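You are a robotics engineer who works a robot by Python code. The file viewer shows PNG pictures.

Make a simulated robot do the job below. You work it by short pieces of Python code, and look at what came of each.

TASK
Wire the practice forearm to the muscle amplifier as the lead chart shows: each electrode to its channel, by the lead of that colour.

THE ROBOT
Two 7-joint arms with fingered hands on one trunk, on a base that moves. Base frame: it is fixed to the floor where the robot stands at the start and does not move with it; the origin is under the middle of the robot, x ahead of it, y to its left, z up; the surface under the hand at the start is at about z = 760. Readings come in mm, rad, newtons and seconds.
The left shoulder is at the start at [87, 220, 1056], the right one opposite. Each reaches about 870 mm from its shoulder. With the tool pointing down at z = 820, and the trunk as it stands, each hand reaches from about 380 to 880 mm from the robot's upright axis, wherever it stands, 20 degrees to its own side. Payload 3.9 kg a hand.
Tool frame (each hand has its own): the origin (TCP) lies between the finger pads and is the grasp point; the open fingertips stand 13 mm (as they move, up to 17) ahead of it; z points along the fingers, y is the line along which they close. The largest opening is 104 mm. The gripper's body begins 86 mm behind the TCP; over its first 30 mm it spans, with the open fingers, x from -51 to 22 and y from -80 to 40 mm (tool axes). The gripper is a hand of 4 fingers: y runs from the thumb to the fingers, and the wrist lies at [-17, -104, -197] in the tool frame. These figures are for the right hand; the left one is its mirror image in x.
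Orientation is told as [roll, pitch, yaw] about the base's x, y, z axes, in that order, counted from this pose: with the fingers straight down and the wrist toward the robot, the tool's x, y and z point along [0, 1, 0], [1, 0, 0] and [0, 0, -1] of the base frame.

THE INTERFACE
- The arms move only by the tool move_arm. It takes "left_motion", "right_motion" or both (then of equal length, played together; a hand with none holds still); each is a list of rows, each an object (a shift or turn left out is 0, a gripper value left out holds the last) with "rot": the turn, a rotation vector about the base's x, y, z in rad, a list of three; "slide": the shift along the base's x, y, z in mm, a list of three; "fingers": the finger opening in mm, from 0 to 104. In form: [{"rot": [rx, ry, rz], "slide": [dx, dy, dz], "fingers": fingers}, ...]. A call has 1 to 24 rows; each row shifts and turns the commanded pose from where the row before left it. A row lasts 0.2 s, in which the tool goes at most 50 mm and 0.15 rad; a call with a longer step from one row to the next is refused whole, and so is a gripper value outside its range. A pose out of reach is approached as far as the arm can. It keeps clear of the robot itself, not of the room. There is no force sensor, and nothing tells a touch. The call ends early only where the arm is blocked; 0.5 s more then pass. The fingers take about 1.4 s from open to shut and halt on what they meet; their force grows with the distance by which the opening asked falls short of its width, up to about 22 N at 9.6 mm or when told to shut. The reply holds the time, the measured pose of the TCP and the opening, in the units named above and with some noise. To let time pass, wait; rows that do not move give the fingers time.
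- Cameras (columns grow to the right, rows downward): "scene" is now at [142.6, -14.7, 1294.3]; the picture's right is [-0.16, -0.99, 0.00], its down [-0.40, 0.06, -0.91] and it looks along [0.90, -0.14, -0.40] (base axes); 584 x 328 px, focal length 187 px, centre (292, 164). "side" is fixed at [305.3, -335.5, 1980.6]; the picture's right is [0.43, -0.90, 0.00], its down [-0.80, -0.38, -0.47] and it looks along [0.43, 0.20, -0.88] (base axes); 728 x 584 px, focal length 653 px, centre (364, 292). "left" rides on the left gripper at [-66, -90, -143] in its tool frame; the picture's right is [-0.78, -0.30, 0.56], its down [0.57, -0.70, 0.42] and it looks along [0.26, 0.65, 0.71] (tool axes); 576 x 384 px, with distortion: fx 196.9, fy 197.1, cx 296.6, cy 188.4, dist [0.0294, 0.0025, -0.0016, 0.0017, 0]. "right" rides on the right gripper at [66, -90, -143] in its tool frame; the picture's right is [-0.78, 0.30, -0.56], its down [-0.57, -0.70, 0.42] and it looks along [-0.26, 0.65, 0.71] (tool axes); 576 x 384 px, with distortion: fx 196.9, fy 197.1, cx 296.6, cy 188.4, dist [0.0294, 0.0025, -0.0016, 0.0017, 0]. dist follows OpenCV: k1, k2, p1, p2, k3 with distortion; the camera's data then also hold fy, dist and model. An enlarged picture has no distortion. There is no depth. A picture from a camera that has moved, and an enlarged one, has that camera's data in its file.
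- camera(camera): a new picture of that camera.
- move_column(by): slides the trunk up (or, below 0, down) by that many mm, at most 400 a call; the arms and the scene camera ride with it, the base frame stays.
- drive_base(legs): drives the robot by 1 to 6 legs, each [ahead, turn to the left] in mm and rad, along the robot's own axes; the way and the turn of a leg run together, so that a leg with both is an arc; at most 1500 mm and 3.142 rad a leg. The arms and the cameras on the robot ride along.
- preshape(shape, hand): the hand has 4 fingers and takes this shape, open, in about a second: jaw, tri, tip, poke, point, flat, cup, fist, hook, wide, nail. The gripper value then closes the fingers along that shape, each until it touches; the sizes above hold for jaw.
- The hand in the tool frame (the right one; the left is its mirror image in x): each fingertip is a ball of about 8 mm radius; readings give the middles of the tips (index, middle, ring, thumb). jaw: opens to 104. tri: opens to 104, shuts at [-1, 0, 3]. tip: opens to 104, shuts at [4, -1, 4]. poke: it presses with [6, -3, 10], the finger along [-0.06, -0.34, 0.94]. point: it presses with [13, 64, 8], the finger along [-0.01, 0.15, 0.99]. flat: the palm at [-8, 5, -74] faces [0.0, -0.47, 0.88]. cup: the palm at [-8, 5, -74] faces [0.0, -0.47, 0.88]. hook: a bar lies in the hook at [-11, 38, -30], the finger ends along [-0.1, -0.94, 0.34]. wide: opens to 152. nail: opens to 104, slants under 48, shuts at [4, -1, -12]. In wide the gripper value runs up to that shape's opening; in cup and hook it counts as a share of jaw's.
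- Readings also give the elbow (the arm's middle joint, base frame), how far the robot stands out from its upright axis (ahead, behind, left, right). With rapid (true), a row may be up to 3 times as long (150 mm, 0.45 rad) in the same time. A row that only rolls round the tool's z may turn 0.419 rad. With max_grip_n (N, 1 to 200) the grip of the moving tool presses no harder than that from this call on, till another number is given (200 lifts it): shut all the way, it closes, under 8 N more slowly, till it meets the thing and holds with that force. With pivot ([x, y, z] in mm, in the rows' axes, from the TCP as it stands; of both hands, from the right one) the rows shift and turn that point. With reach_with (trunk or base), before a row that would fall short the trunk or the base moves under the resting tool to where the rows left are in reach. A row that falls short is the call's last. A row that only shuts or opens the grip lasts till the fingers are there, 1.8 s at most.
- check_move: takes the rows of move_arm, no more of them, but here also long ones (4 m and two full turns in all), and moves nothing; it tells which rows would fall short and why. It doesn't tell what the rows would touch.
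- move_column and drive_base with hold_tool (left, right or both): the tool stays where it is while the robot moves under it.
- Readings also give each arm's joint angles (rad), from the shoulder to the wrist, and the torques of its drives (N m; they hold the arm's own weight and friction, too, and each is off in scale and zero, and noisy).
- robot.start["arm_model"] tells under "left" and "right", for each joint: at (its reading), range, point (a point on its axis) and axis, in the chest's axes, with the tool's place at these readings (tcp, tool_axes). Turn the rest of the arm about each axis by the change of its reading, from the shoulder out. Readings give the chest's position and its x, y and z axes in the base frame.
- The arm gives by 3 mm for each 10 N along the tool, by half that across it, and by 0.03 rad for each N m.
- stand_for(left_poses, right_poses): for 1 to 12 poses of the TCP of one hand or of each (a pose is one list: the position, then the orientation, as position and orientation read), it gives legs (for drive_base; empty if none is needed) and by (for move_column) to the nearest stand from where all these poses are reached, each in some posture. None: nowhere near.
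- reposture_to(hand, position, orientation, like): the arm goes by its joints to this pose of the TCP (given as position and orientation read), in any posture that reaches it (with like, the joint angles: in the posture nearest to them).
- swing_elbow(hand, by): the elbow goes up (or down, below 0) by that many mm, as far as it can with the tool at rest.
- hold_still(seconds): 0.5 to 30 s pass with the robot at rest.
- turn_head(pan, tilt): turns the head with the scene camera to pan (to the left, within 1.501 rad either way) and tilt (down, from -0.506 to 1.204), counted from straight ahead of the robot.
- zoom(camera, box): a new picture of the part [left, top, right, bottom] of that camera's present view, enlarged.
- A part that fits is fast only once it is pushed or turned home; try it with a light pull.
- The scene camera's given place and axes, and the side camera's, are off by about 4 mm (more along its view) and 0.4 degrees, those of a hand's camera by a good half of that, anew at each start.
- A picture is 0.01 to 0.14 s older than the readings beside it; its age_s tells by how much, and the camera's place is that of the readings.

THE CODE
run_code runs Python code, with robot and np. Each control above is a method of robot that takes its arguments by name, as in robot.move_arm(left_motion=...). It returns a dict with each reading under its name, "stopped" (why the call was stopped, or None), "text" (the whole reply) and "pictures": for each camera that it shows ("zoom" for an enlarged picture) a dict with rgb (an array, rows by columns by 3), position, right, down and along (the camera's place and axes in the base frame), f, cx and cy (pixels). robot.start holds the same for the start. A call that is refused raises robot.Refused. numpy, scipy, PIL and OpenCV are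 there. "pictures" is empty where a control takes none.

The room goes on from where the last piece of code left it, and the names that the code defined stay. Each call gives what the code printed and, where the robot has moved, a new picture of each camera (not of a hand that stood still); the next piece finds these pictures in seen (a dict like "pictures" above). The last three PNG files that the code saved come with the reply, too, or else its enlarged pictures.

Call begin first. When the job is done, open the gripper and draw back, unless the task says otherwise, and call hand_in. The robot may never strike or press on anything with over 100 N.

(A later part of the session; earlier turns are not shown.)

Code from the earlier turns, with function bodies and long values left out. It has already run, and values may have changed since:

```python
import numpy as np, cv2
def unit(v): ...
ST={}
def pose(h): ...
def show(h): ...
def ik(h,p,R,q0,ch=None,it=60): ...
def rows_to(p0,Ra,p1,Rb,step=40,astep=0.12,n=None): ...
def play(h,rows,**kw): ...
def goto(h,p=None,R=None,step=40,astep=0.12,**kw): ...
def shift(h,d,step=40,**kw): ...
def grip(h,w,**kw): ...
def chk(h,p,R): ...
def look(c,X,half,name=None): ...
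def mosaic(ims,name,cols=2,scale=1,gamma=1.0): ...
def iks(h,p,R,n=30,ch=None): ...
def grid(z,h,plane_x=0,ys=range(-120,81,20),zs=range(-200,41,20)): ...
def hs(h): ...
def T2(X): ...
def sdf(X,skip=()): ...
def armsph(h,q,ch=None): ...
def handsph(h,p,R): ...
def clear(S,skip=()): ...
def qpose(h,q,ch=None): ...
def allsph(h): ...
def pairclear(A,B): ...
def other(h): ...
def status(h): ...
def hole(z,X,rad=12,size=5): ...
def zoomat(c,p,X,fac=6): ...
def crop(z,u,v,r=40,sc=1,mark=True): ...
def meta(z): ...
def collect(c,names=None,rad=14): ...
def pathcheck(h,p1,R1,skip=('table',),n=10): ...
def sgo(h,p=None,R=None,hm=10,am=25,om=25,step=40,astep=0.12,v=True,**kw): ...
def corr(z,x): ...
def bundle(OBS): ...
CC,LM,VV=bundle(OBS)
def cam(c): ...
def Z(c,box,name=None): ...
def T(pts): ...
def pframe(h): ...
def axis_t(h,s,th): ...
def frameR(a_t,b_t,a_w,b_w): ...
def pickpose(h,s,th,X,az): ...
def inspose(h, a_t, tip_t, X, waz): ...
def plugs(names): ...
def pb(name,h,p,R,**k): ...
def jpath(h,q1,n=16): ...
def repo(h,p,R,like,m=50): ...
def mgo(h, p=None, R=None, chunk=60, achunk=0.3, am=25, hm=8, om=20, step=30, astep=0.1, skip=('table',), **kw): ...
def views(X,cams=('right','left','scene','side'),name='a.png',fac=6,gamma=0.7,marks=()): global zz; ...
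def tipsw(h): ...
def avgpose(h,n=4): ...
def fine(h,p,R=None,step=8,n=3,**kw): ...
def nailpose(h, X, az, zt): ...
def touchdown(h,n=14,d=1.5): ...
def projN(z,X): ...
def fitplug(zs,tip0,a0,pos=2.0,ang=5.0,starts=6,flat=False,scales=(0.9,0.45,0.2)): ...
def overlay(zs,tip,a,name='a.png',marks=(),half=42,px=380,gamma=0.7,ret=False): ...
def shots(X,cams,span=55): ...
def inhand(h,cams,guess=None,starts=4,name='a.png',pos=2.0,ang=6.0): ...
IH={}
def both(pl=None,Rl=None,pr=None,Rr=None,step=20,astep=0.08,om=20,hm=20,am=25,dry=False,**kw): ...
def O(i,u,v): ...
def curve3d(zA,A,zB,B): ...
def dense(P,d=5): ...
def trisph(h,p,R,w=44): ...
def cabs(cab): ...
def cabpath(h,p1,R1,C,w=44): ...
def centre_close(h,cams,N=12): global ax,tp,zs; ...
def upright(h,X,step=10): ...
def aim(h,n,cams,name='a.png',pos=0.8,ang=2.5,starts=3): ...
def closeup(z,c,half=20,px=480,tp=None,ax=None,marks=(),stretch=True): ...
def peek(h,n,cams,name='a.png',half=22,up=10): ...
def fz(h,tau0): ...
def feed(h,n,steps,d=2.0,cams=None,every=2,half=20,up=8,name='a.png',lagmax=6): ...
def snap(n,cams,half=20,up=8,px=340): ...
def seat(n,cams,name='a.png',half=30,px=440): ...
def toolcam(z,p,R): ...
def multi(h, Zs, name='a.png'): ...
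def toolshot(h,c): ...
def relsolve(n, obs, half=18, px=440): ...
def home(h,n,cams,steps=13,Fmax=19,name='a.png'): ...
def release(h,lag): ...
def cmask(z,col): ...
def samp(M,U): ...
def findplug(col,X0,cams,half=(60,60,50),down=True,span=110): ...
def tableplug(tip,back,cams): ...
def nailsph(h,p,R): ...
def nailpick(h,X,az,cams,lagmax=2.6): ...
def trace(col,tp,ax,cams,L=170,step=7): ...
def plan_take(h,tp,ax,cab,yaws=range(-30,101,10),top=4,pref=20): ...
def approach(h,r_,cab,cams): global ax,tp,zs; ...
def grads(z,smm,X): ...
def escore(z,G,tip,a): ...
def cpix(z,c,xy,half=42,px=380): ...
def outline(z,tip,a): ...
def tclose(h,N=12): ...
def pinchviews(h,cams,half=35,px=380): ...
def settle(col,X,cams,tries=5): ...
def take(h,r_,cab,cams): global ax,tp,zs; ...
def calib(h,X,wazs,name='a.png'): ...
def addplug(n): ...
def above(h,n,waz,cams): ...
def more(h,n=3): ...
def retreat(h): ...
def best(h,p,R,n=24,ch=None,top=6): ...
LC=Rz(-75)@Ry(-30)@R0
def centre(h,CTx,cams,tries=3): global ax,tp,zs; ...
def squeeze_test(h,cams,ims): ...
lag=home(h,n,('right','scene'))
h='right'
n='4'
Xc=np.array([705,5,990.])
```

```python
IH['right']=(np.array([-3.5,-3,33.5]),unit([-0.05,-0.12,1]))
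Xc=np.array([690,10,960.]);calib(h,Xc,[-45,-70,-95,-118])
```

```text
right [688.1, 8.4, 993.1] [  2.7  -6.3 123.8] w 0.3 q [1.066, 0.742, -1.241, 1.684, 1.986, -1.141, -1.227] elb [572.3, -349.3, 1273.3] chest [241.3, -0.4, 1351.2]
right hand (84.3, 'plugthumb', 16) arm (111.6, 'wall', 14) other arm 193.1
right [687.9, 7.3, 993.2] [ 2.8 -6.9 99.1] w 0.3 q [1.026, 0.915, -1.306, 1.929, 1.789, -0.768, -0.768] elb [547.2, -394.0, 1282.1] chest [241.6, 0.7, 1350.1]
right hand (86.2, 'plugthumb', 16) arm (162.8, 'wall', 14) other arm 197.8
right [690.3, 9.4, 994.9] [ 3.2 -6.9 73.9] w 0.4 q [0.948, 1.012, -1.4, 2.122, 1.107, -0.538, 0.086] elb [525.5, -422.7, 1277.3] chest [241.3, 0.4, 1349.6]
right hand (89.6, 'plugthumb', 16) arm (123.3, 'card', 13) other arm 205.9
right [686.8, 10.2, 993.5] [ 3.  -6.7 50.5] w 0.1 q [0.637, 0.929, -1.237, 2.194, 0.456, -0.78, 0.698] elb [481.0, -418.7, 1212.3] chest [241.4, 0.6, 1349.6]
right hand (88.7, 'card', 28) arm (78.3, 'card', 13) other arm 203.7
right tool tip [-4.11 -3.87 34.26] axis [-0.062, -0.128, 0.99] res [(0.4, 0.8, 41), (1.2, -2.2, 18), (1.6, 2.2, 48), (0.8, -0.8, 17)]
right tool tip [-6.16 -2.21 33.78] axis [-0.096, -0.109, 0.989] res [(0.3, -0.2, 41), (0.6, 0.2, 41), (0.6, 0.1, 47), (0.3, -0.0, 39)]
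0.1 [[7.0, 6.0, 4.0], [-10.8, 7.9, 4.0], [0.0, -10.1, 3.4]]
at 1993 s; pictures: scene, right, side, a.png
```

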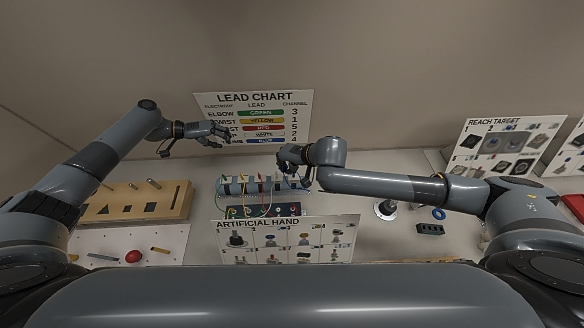

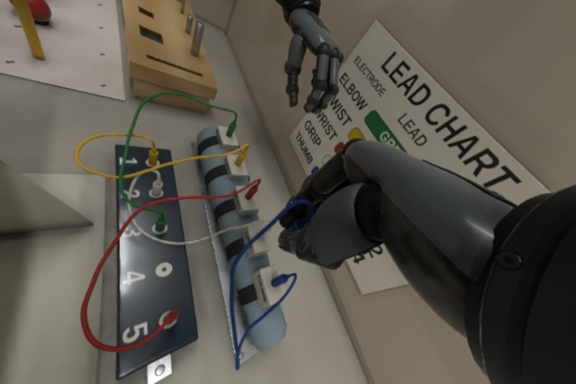

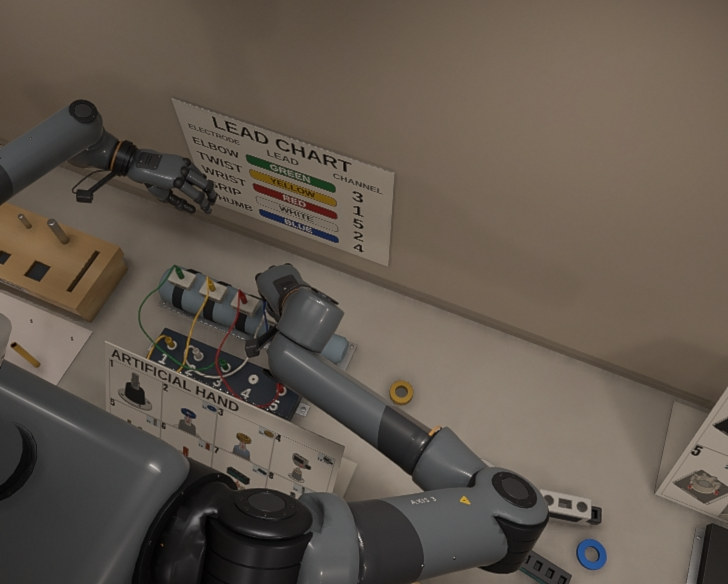

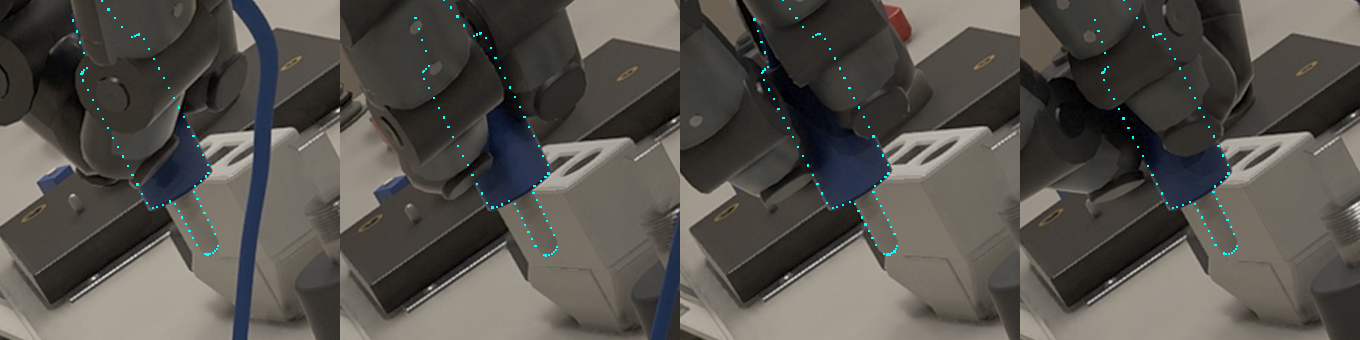

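```python
t,a=IH[h];cams=('left','scene','side','right')
for waz in (-35,-40,-45,-50):
    p_,R_=inspose(h,a,t,LM[n]-[0,0,16],waz)
    print(waz,clear(trisph(h,p_,R_,3),('amp','table')),clear(trisph(h,p_,R_,24),('amp','table')),pathcheck(h,p_,R_,skip=('table','amp'))[1])
ok=mgo(h,*inspose(h,a,t,np.array([680,20,965.]),-42),chunk=60,achunk=0.7) and mgo(h,*inspose(h,a,t,LM[n]+[8,-3,130],-42),chunk=60,step=15) and mgo(h,*inspose(h,a,t,LM[n]+[3,-2,70],-42),chunk=60,step=12)
views(LM[n]+[10,-10,60],cams=('left','right','scene','side'),fac=3.2)
```

```text
-35 (11.5, 'plug3', 13) (11.5, 'plug3', 13) (64.5, 'card', 13)
-40 (13.9, 'plug3', 13) (13.9, 'plug5', 19) (60.8, 'card', 13)
-45 (13.6, 'plug5', 19) (10.9, 'plug5', 19) (56.5, 'card', 13)
-50 (11.6, 'plug5', 19) (8.3, 'plug5', 19) (51.2, 'card', 13)
right [678.2, 17.6, 999.2] [  5.2  -6.  123.5] w 0.1 q [1.121, 0.73, -1.286, 1.691, 2.023, -1.131, -1.178] elb [581.6, -341.5, 1281.9] chest [241.5, 0.7, 1350.3]
right hand (94.3, 'wall', 27) arm (114.8, 'wall', 14) other arm 188.4
right [619.2, 40.0, 960.1] [  5.7  -6.2 123.4] w 0.1 q [1.072, 0.714, -1.388, 1.824, 1.915, -0.977, -1.082] elb [575.3, -340.7, 1260.2] chest [241.3, 0.7, 1349.9]
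right hand (62.5, 'strut2', 0) arm (164.0, 'card', 11) other arm 200.7
right [616.1, 40.7, 901.0] [  5.9  -6.4 122.9] w 0.1 q [0.984, 0.632, -1.428, 1.696, 1.861, -0.941, -1.161] elb [565.0, -327.2, 1235.0] chest [241.4, 0.6, 1349.9]
right hand (45.8, 'strut2', 2) arm (122.6, 'card', 10) other arm 201.8
at 2000 s; pictures: scene, right, side, a.png
```

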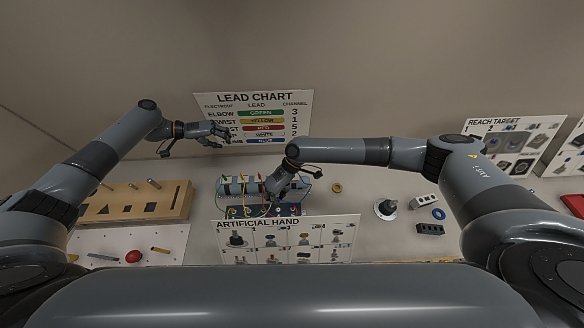

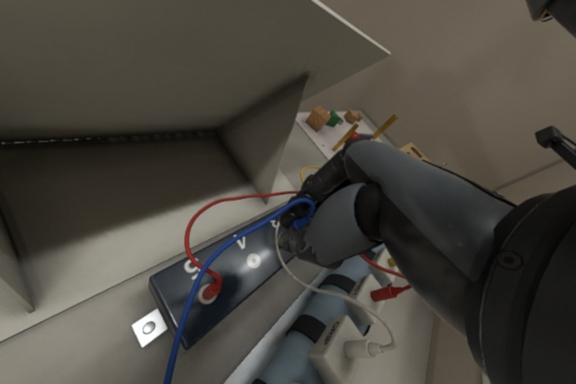

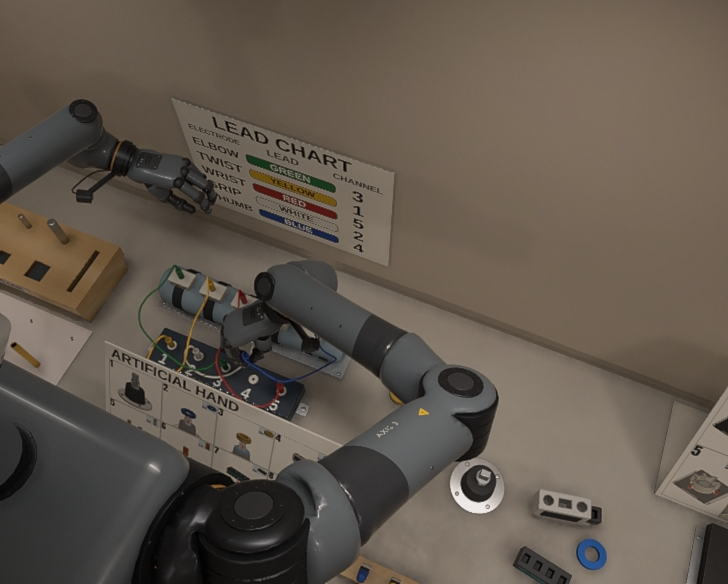

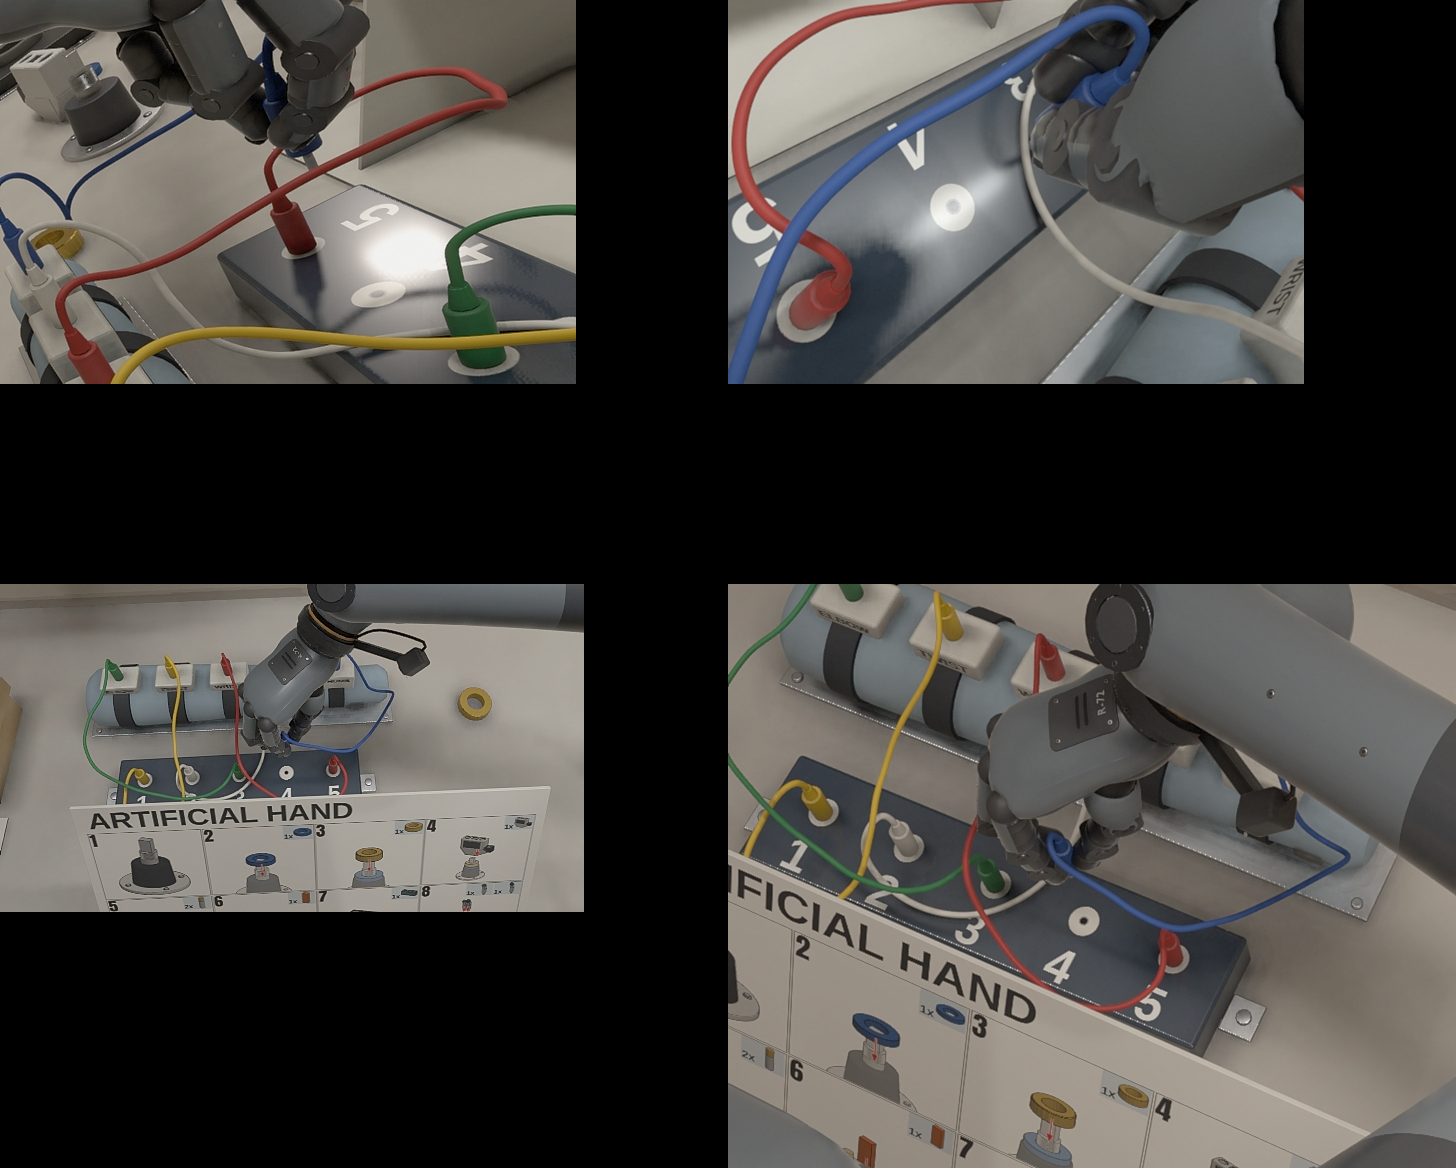

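```python
if mgo(h,*inspose(h,a,t,LM[n]+[1,-1,22],-42),chunk=25,step=8):
    upright(h,LM[n]+[0,0,6],step=5);status(h)
    views(LM[n]+[10,10,50],cams=('left','right','scene','side'),fac=3.5,name='b.png');peek(h,n,cams,half=18,up=7)
```

```text
right [612.1, 40.7, 854.4] [  5.4  -6.1 123.5] w 0.1 q [0.932, 0.55, -1.464, 1.567, 1.843, -0.913, -1.253] elb [559.8, -313.5, 1209.1] chest [241.4, 0.7, 1350.5]
right hand (26.9, 'plug5', 17) arm (95.0, 'card', 9) other arm 211.3
right hand (20.9, 'plug5', 17) arm (85.3, 'card', 8) other arm 212.8
predicted tip - hole [1.51 0.58 5.54] tilt [0.29 0.01] 0.1 [[7.0, 6.0, 4.0], [-10.8, 7.9, 4.0], [0.0, -10.1, 3.4]]
at 2005 s; pictures: scene, right, side, b.png, a.png
```

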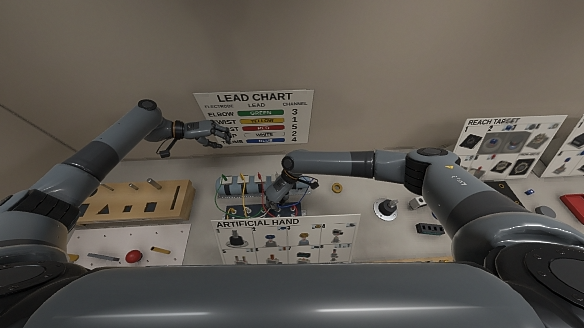

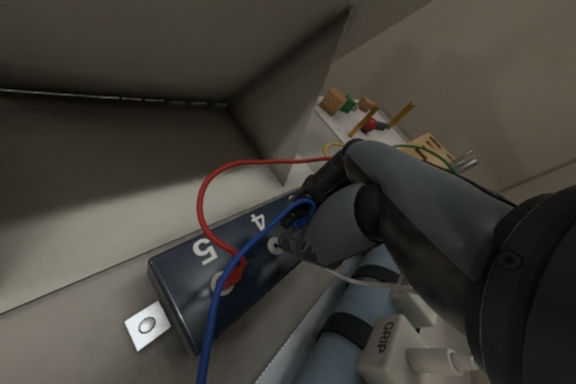

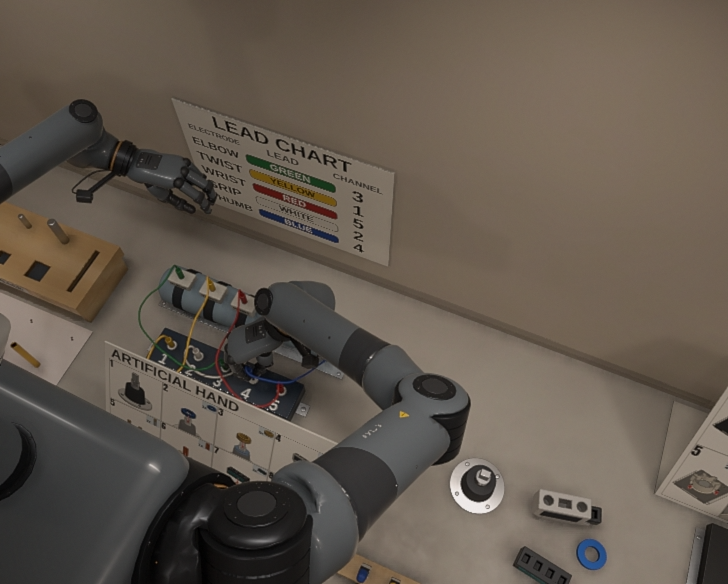

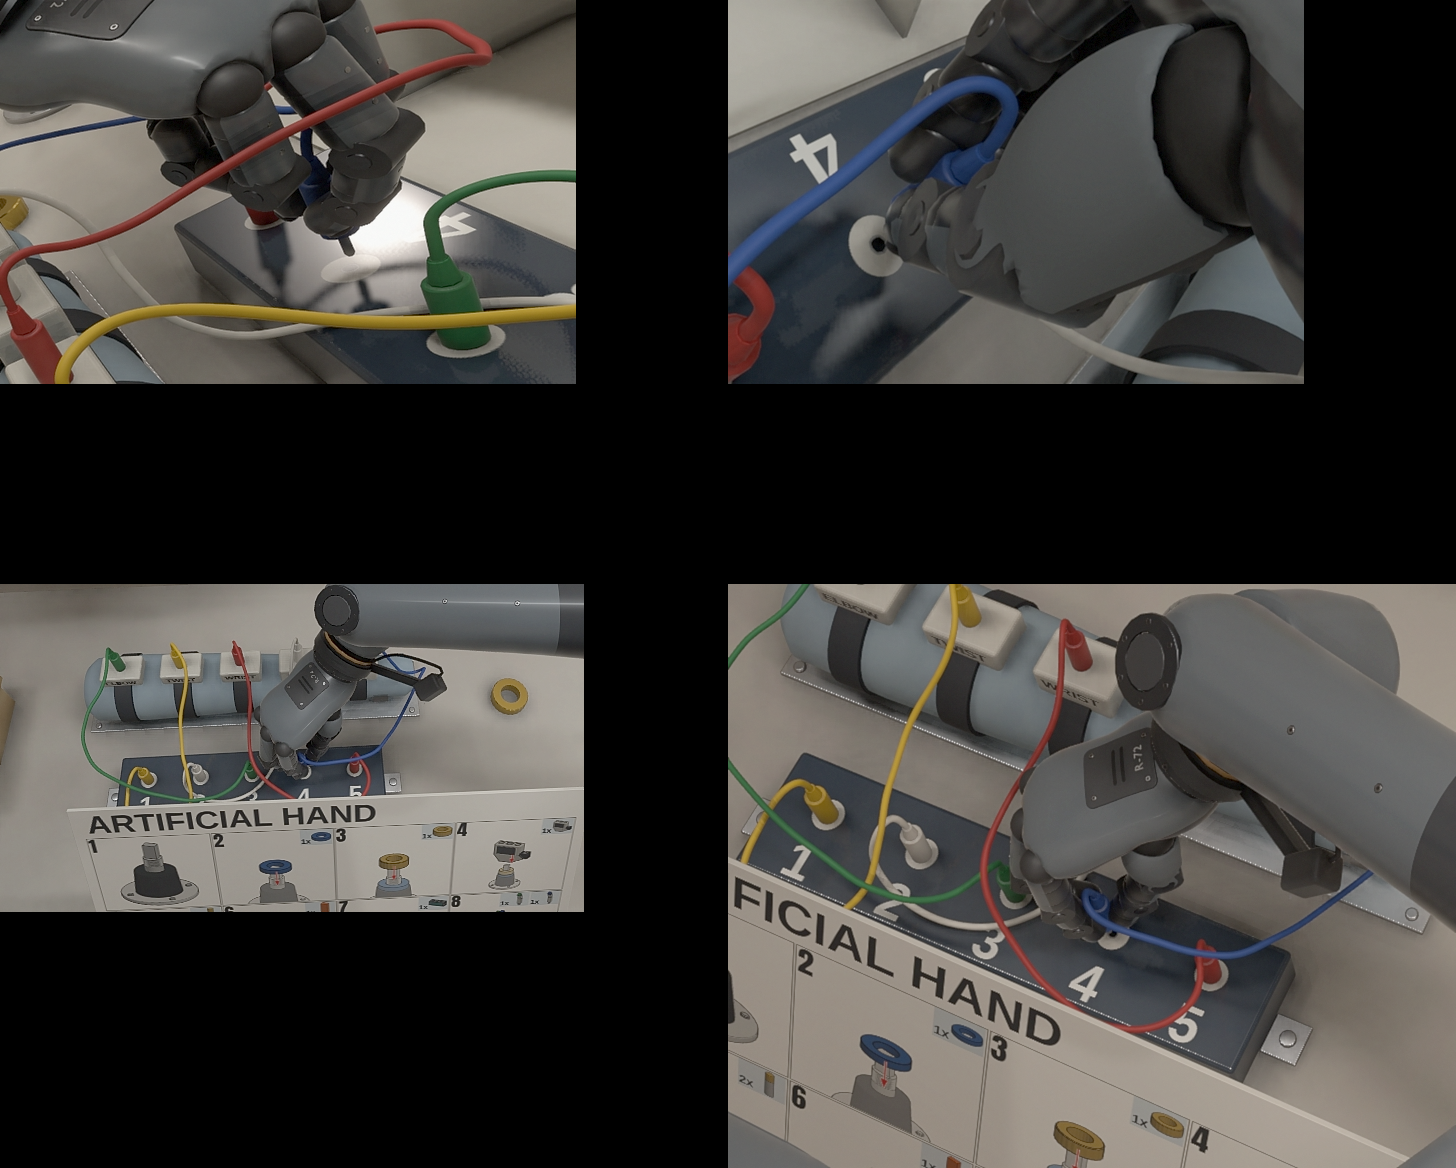

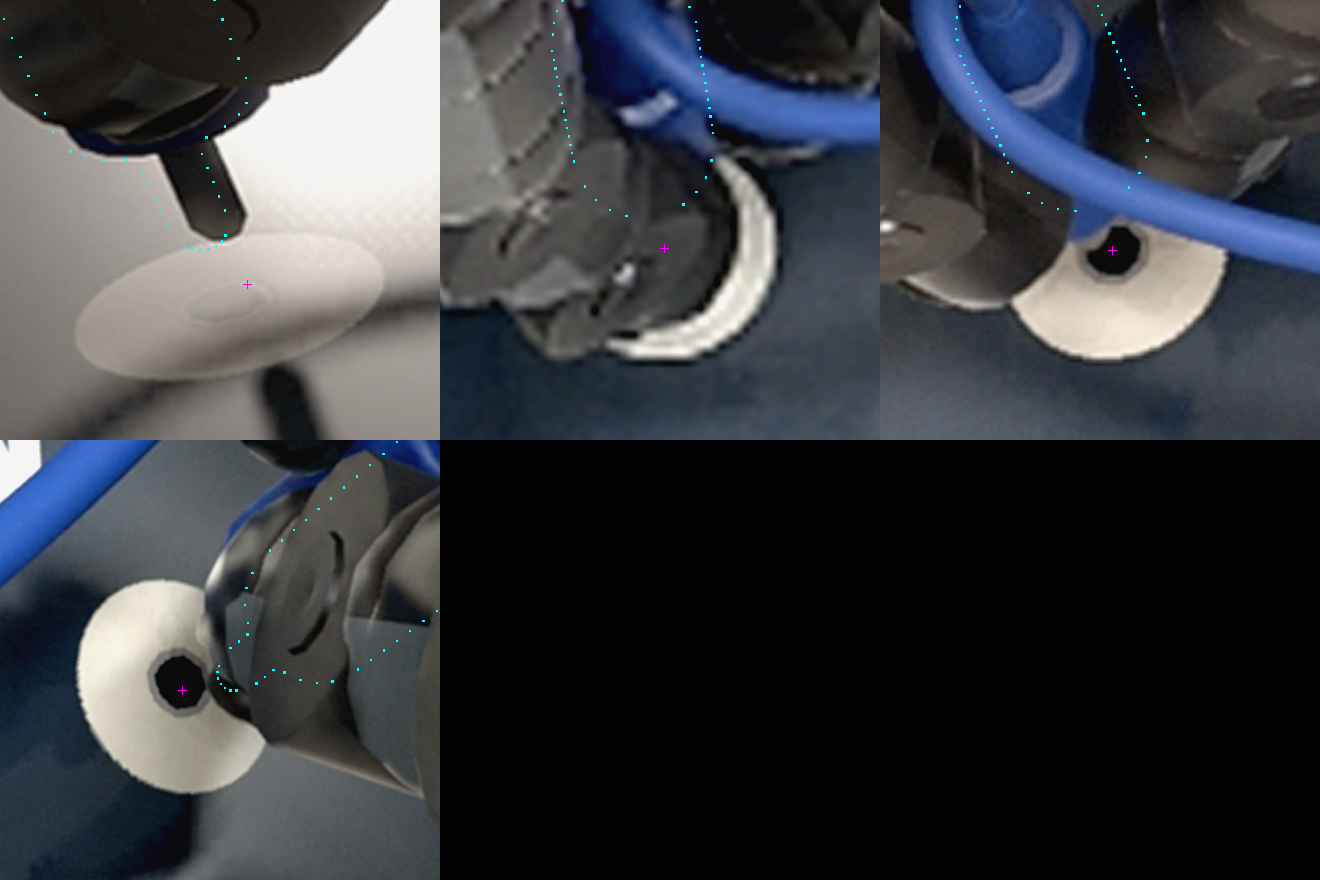

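```python
d=relsolve(n,{'left':((218,214),(227,303)),'right':((217,189),(180,242))});print(d)
shift(h,[-0.9*d[0],-0.9*d[1],-(d[2]-2.5)],step=2);peek(h,n,cams,half=18,up=7)
```

```text
tip - hole [-1.57 -0.01  6.97] res px [-1.  0. -0. -1.]
[-1.57 -0.01  6.97]
predicted tip - hole [3.38 0.18 0.87] tilt [0.27 0.08] 0.1 [[7.0, 6.0, 4.0], [-10.8, 7.9, 4.0], [0.0, -10.1, 3.4]]
at 2008 s; pictures: scene, right, side, a.png
```

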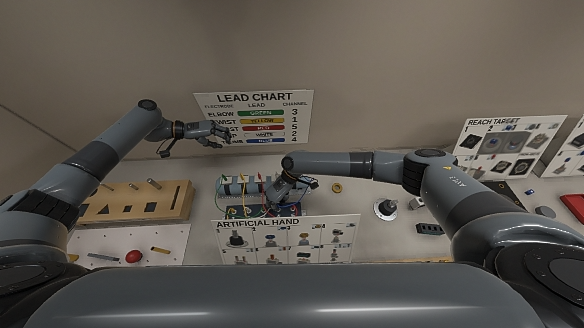

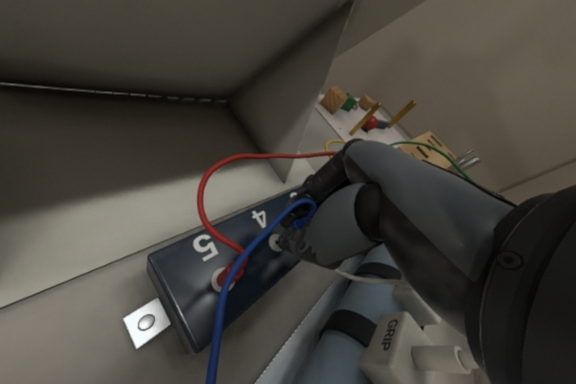

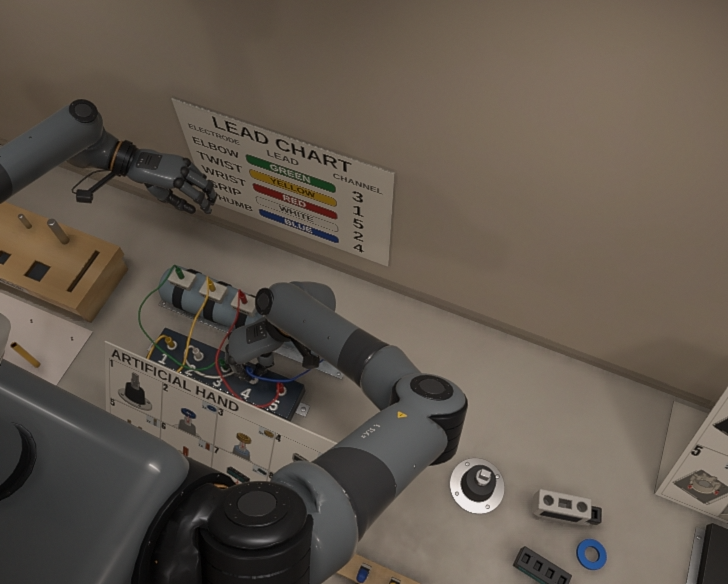

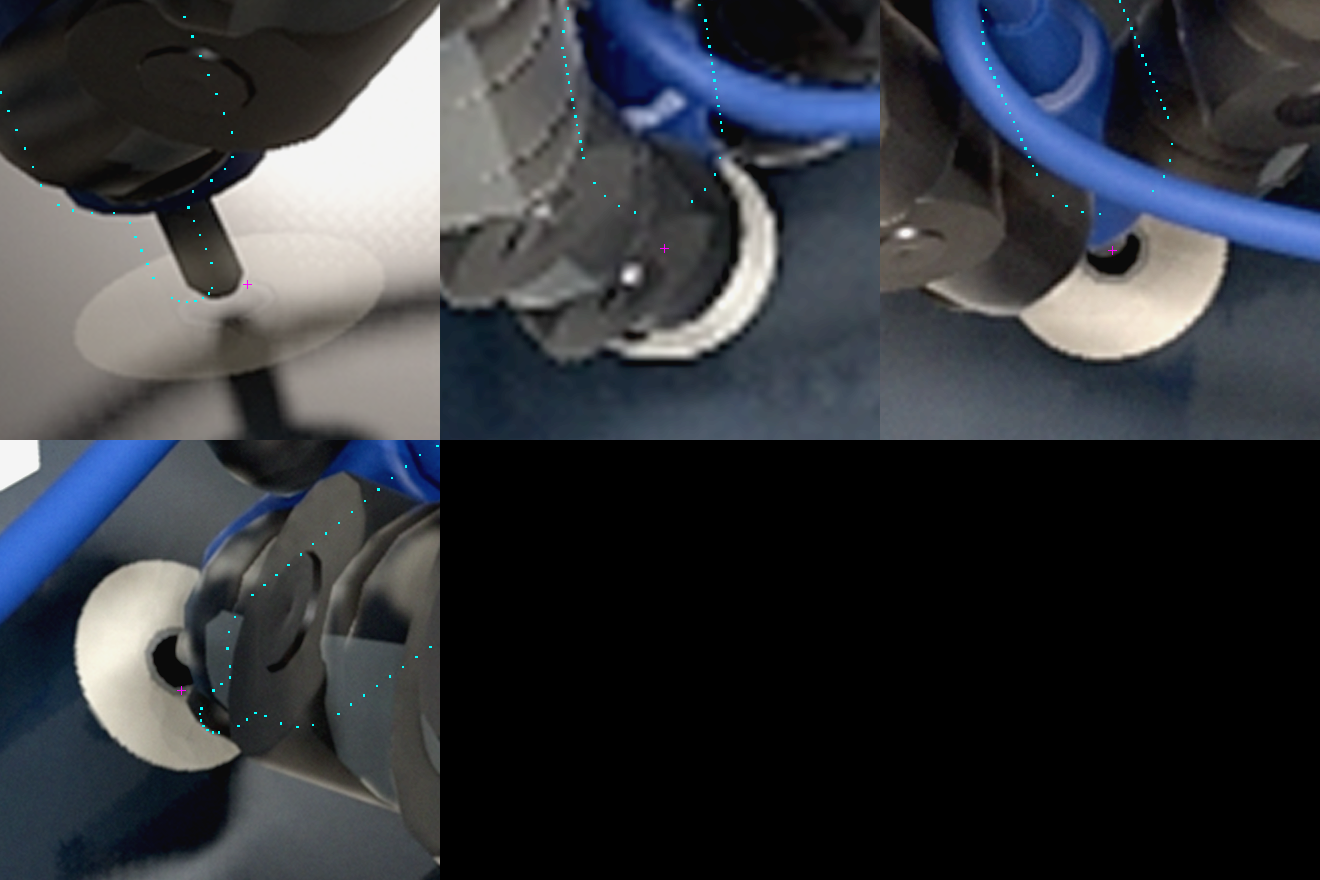

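```python
d=relsolve(n,{'left':((216,271),(227,303)),'right':((197,209),(177,222))});print(d)
shift(h,[-0.8*d[0],-0.8*d[1],0],step=2)
feed(h,n,4,cams=('left','side','right'),lagmax=3)
```

```text
tip - hole [-0.01  0.06  1.77] res px [-2.  1. -1. -2.]
[-0.01  0.06  1.77]
cmd 2.0 lag 0.1 [613.5  43.7 830.4] F [-0.5 -0.8  1.1] 0.1 [[7.0, 6.0, 4.0], [-10.8, 7.9, 4.0], [0.0, -10.1, 3.4]]
cmd 4.0 lag 0.4 [613.   43.3 828.7] F [ 0.6  1.  -0.7] 0.1 [[7.0, 6.0, 4.0], [-10.8, 7.9, 4.0], [0.0, -10.1, 3.4]]
cmd 6.0 lag 0.7 [613.9  42.8 827. ] F [ 0.3 -0.6  2.8] 0.1 [[7.0, 6.0, 4.0], [-10.8, 7.9, 4.0], [0.0, -10.1, 3.4]]
cmd 8.0 lag 0.9 [612.7  45.3 825.2] F [1.1 0.2 2.4] 0.7 [[7.0, 6.0, 4.0], [-10.8, 7.9, 4.0], [0.0, -10.1, 3.4]]
at 2011 s; pictures: scene, right, side, a.png
```

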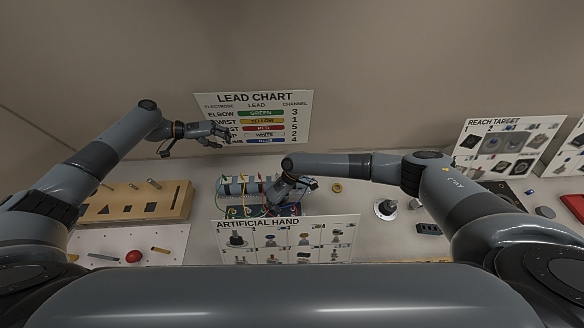

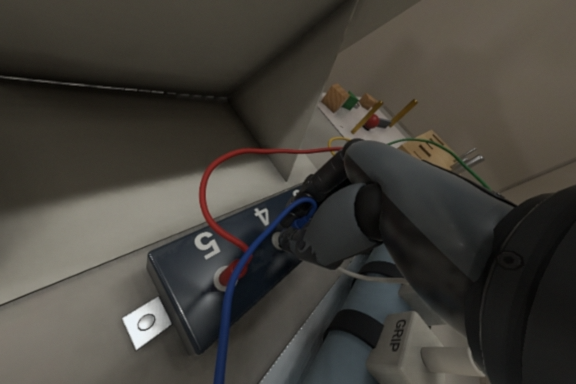

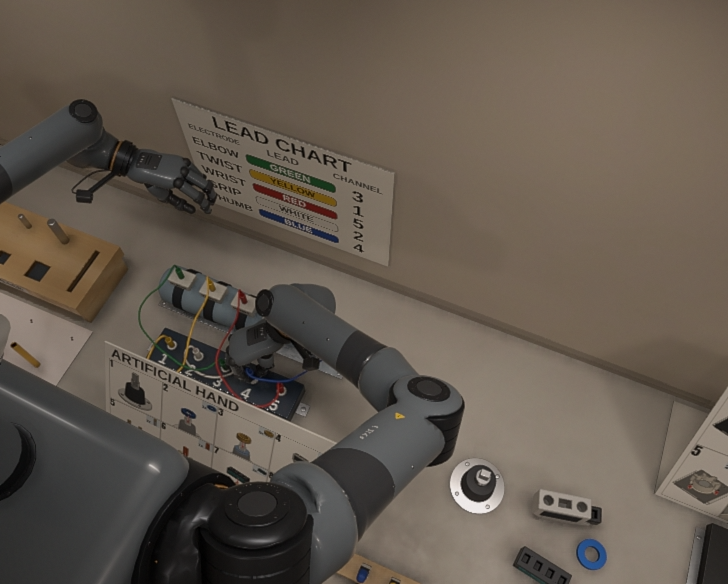

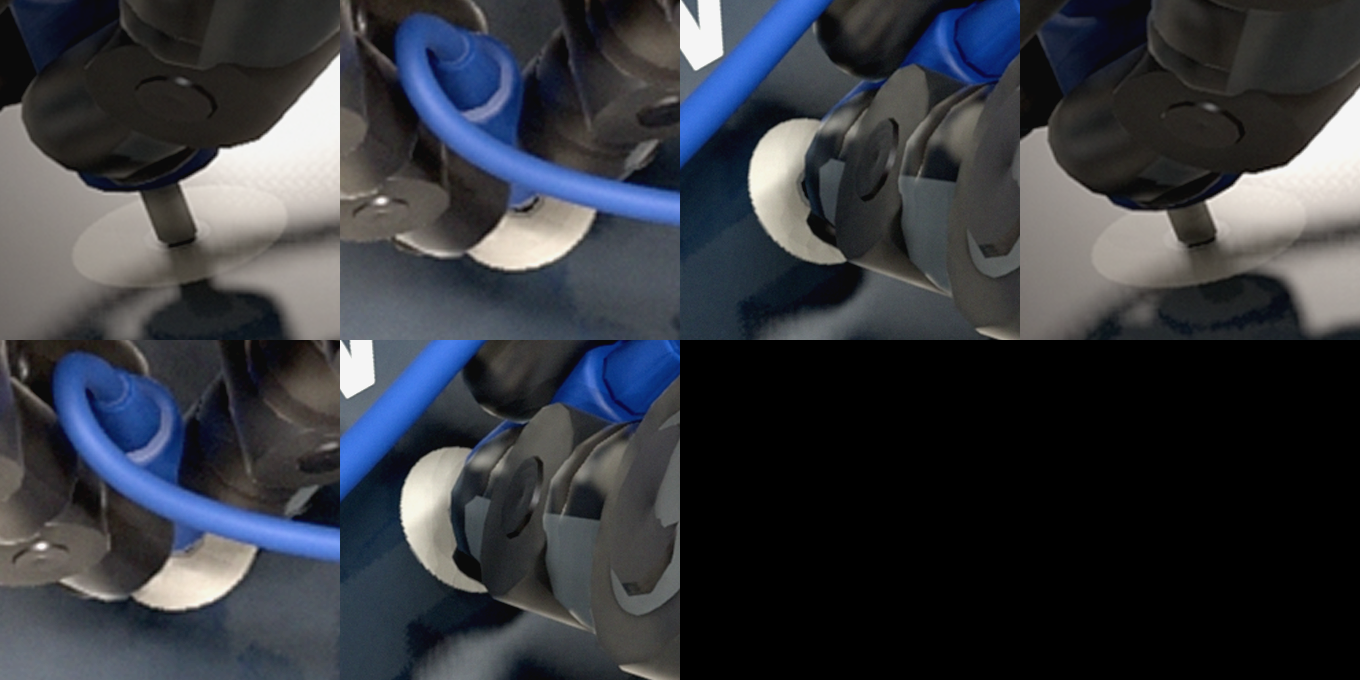

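```python
lag=home(h,n,('left','side'),steps=14);print(lag)
```

```text
1.5:z823.4 F1 | 3.0:z822.7 F-1 | 4.5:z821.9 F2 | 6.0:z820.2 F4 | 7.5:z821.4 F7 | 9.0:z820.9 F7 | 10.5:z817.9 F10 | 12.0:z815.9 F6 | 13.5:z814.8 F7 | 15.0:z814.6 F12 | 16.5:z814.4 F14 | 18.0:z812.9 F17 | 19.5:z812.7 F19 [614.4  43.  812.7] [ 1. -5. 19.] 1.8 [[7.6, 3.8, 3.2], [-10.8, 7.8, 3.0], [0.2, -8.1, 1.9]]
7.300000000000068
at 2023 s; pictures: scene, right, side, a.png
```

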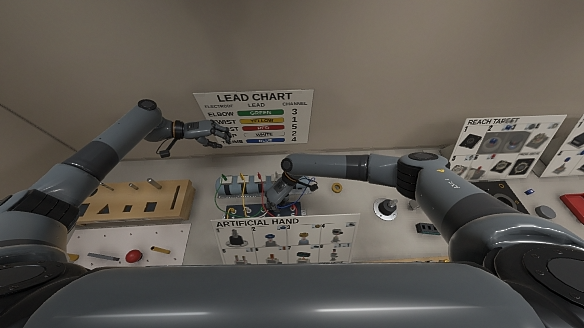

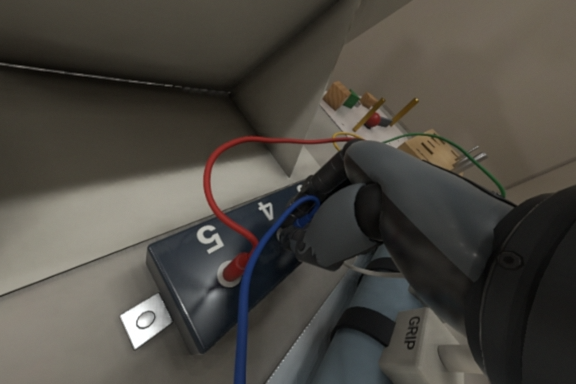

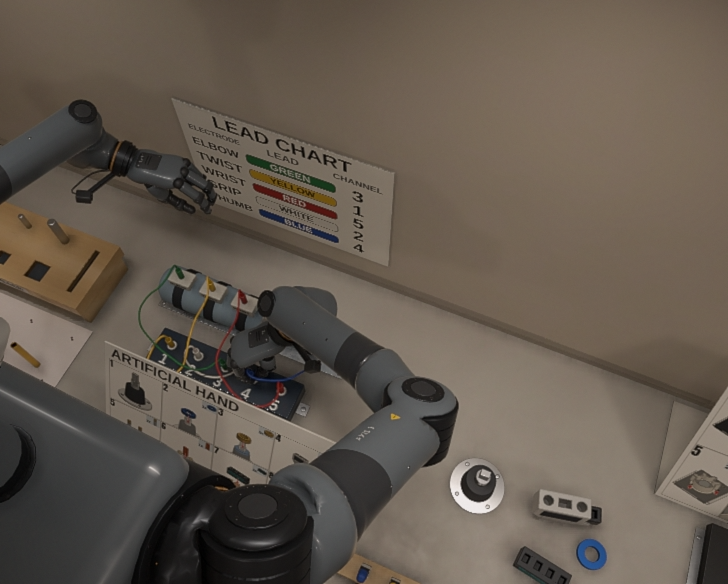

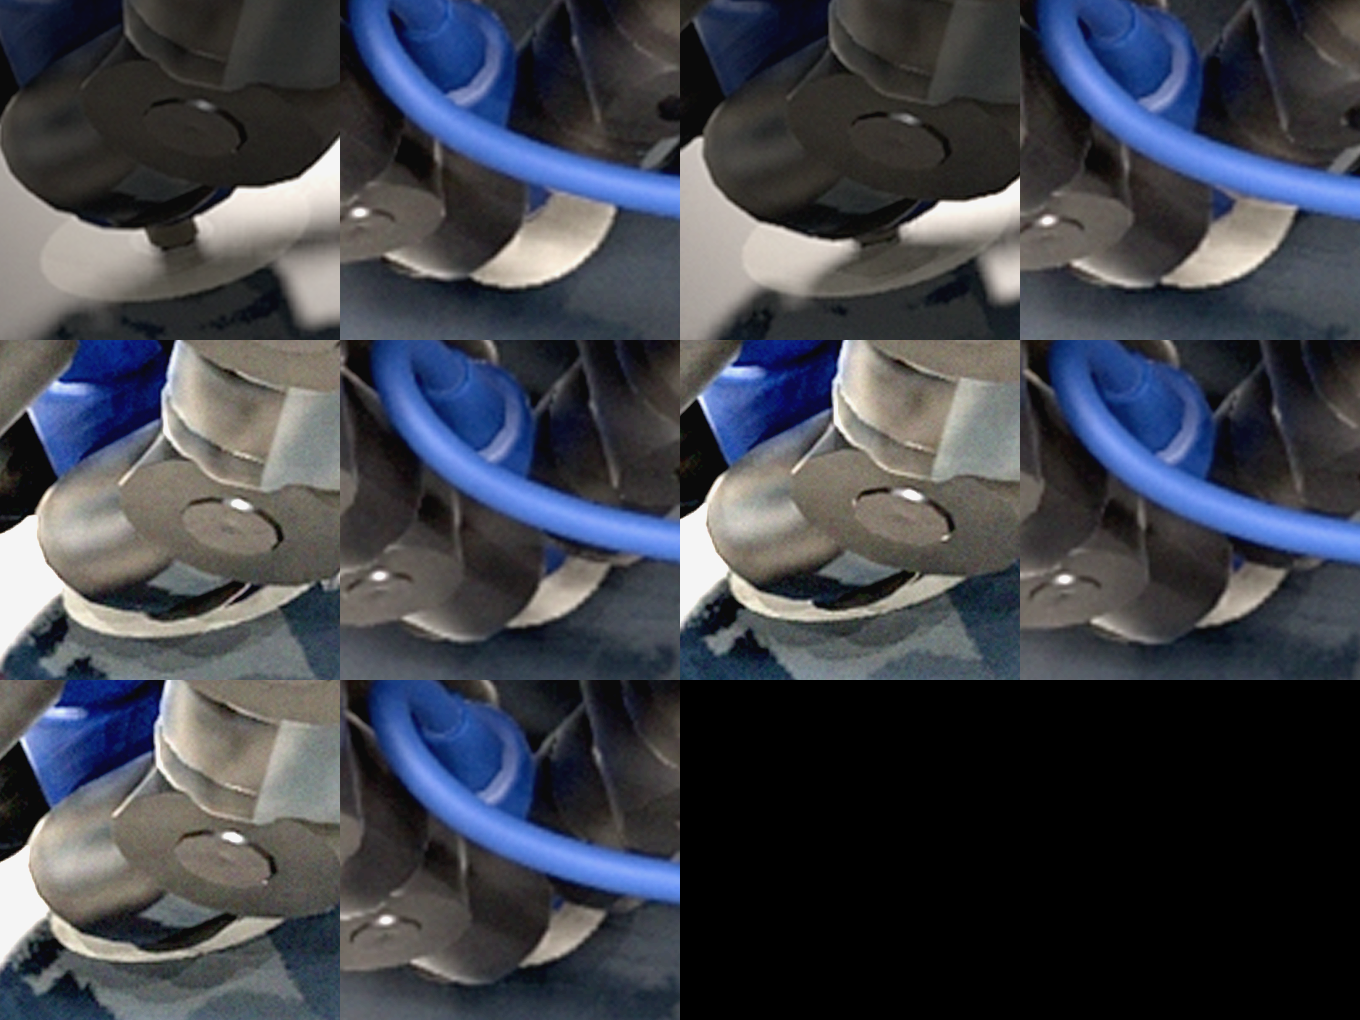

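```python
h='right'
print(lag)
status(h)
shift(h,[0,0,max(0,lag-2)],step=2)
grip(h,23)
status(h)
views(LM['4']+np.array([10,10,50]),cams=('left','right','scene','side'),fac=3.5)
```

```text
7.300000000000068
right hand (0.9, 'amp', 16) arm (70.8, 'plugthumb', 14) other arm 219.0
right hand (1.2, 'amp', 16) arm (69.2, 'plugthumb', 14) other arm 218.1
at 2026 s; pictures: scene, right, side, a.png
```

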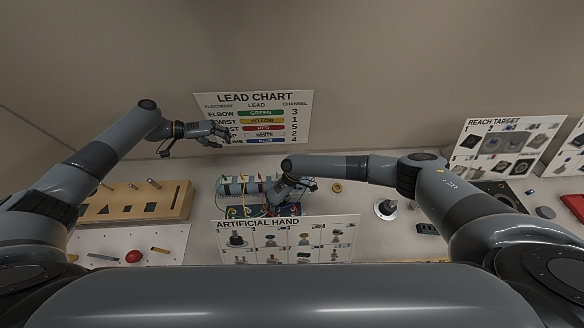

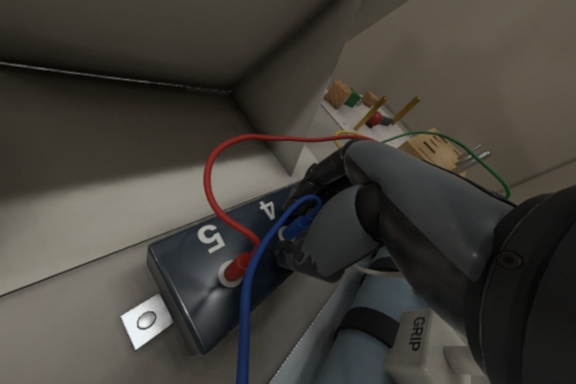

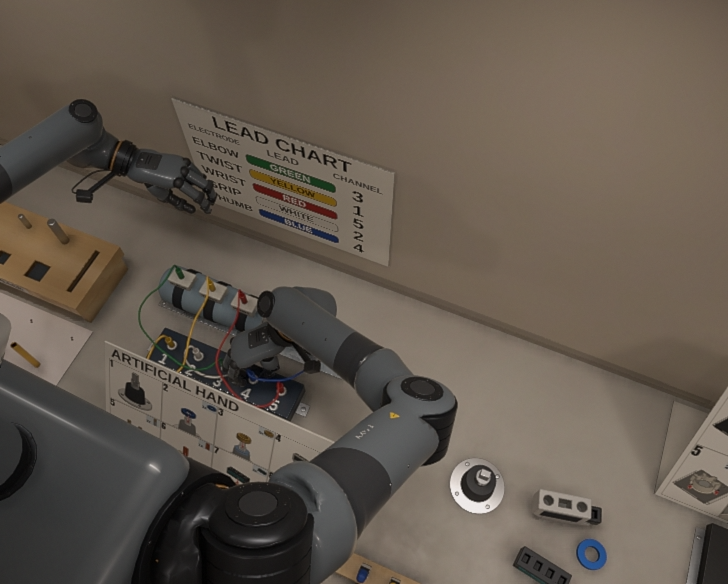

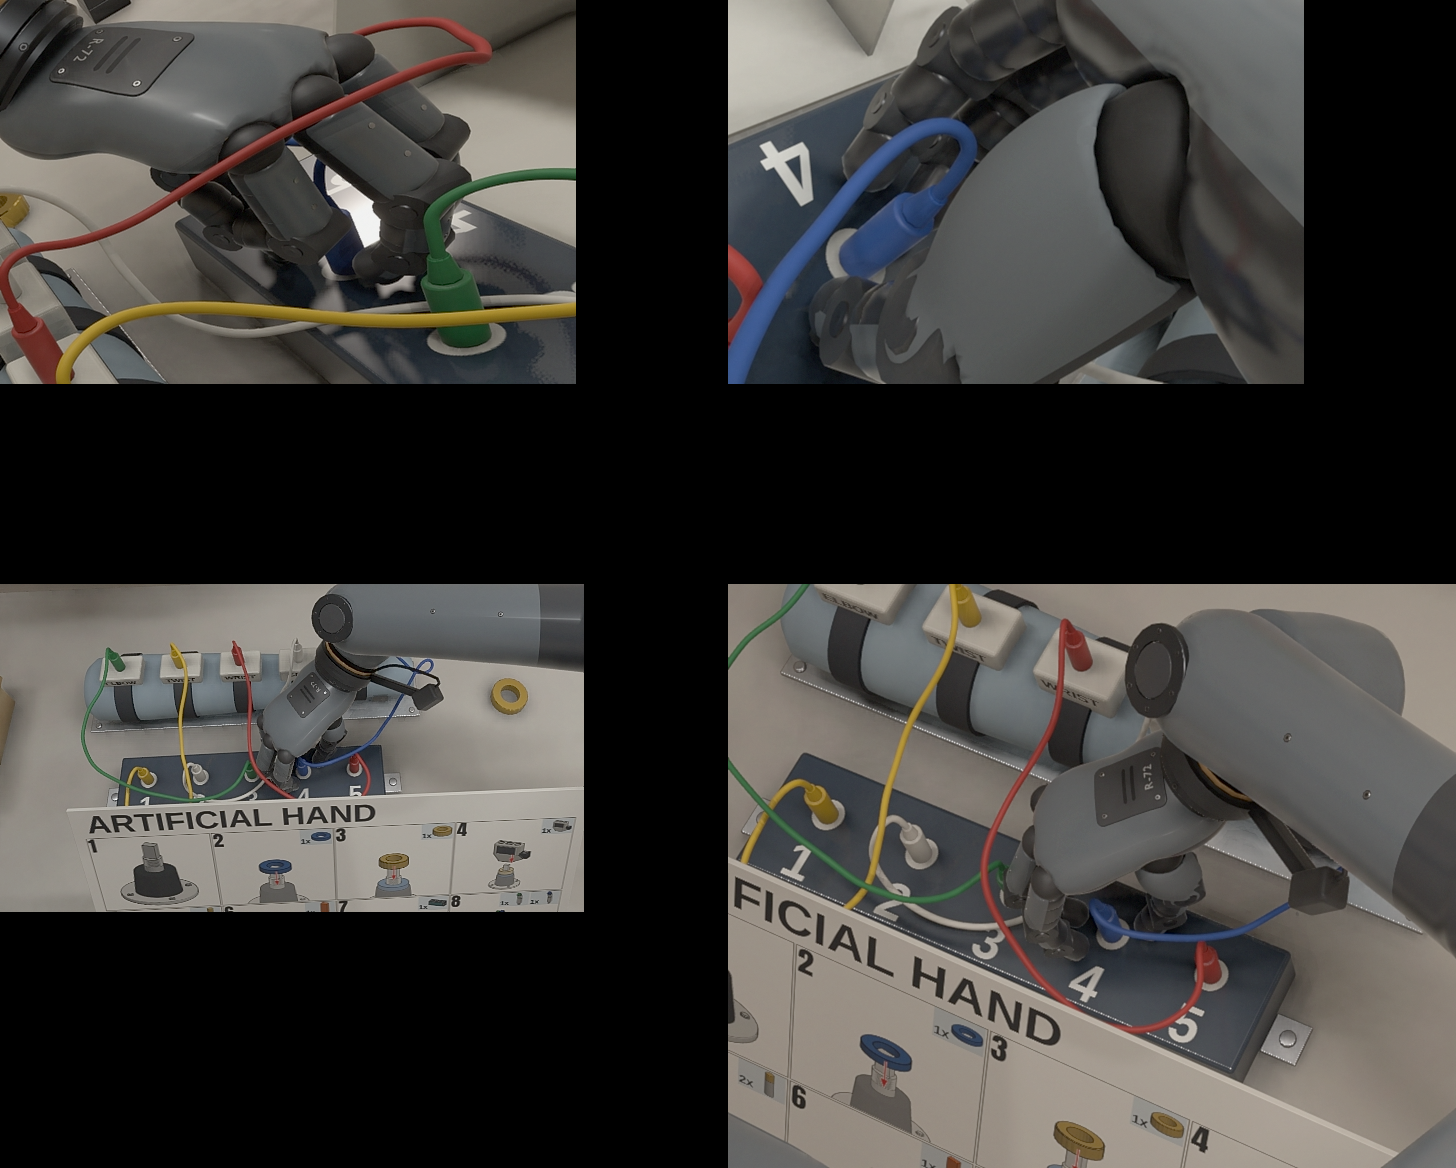

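```python
shift(h,[0,0,25],step=6)
status(h)
print(pose(h))
views(LM['4']+np.array([10,10,60]),cams=('left','right','scene','side'),fac=3.2)
```

```text
right hand (21.7, 'plug5', 17) arm (86.0, 'card', 8) other arm 212.0
(array([613.3,  44.3, 835.4]), array([[-0.82, -0.55, -0.14],
       [-0.56,  0.83,  0.04],
       [ 0.09,  0.11, -0.99]]))
at 2027 s; pictures: scene, right, side, a.png
```

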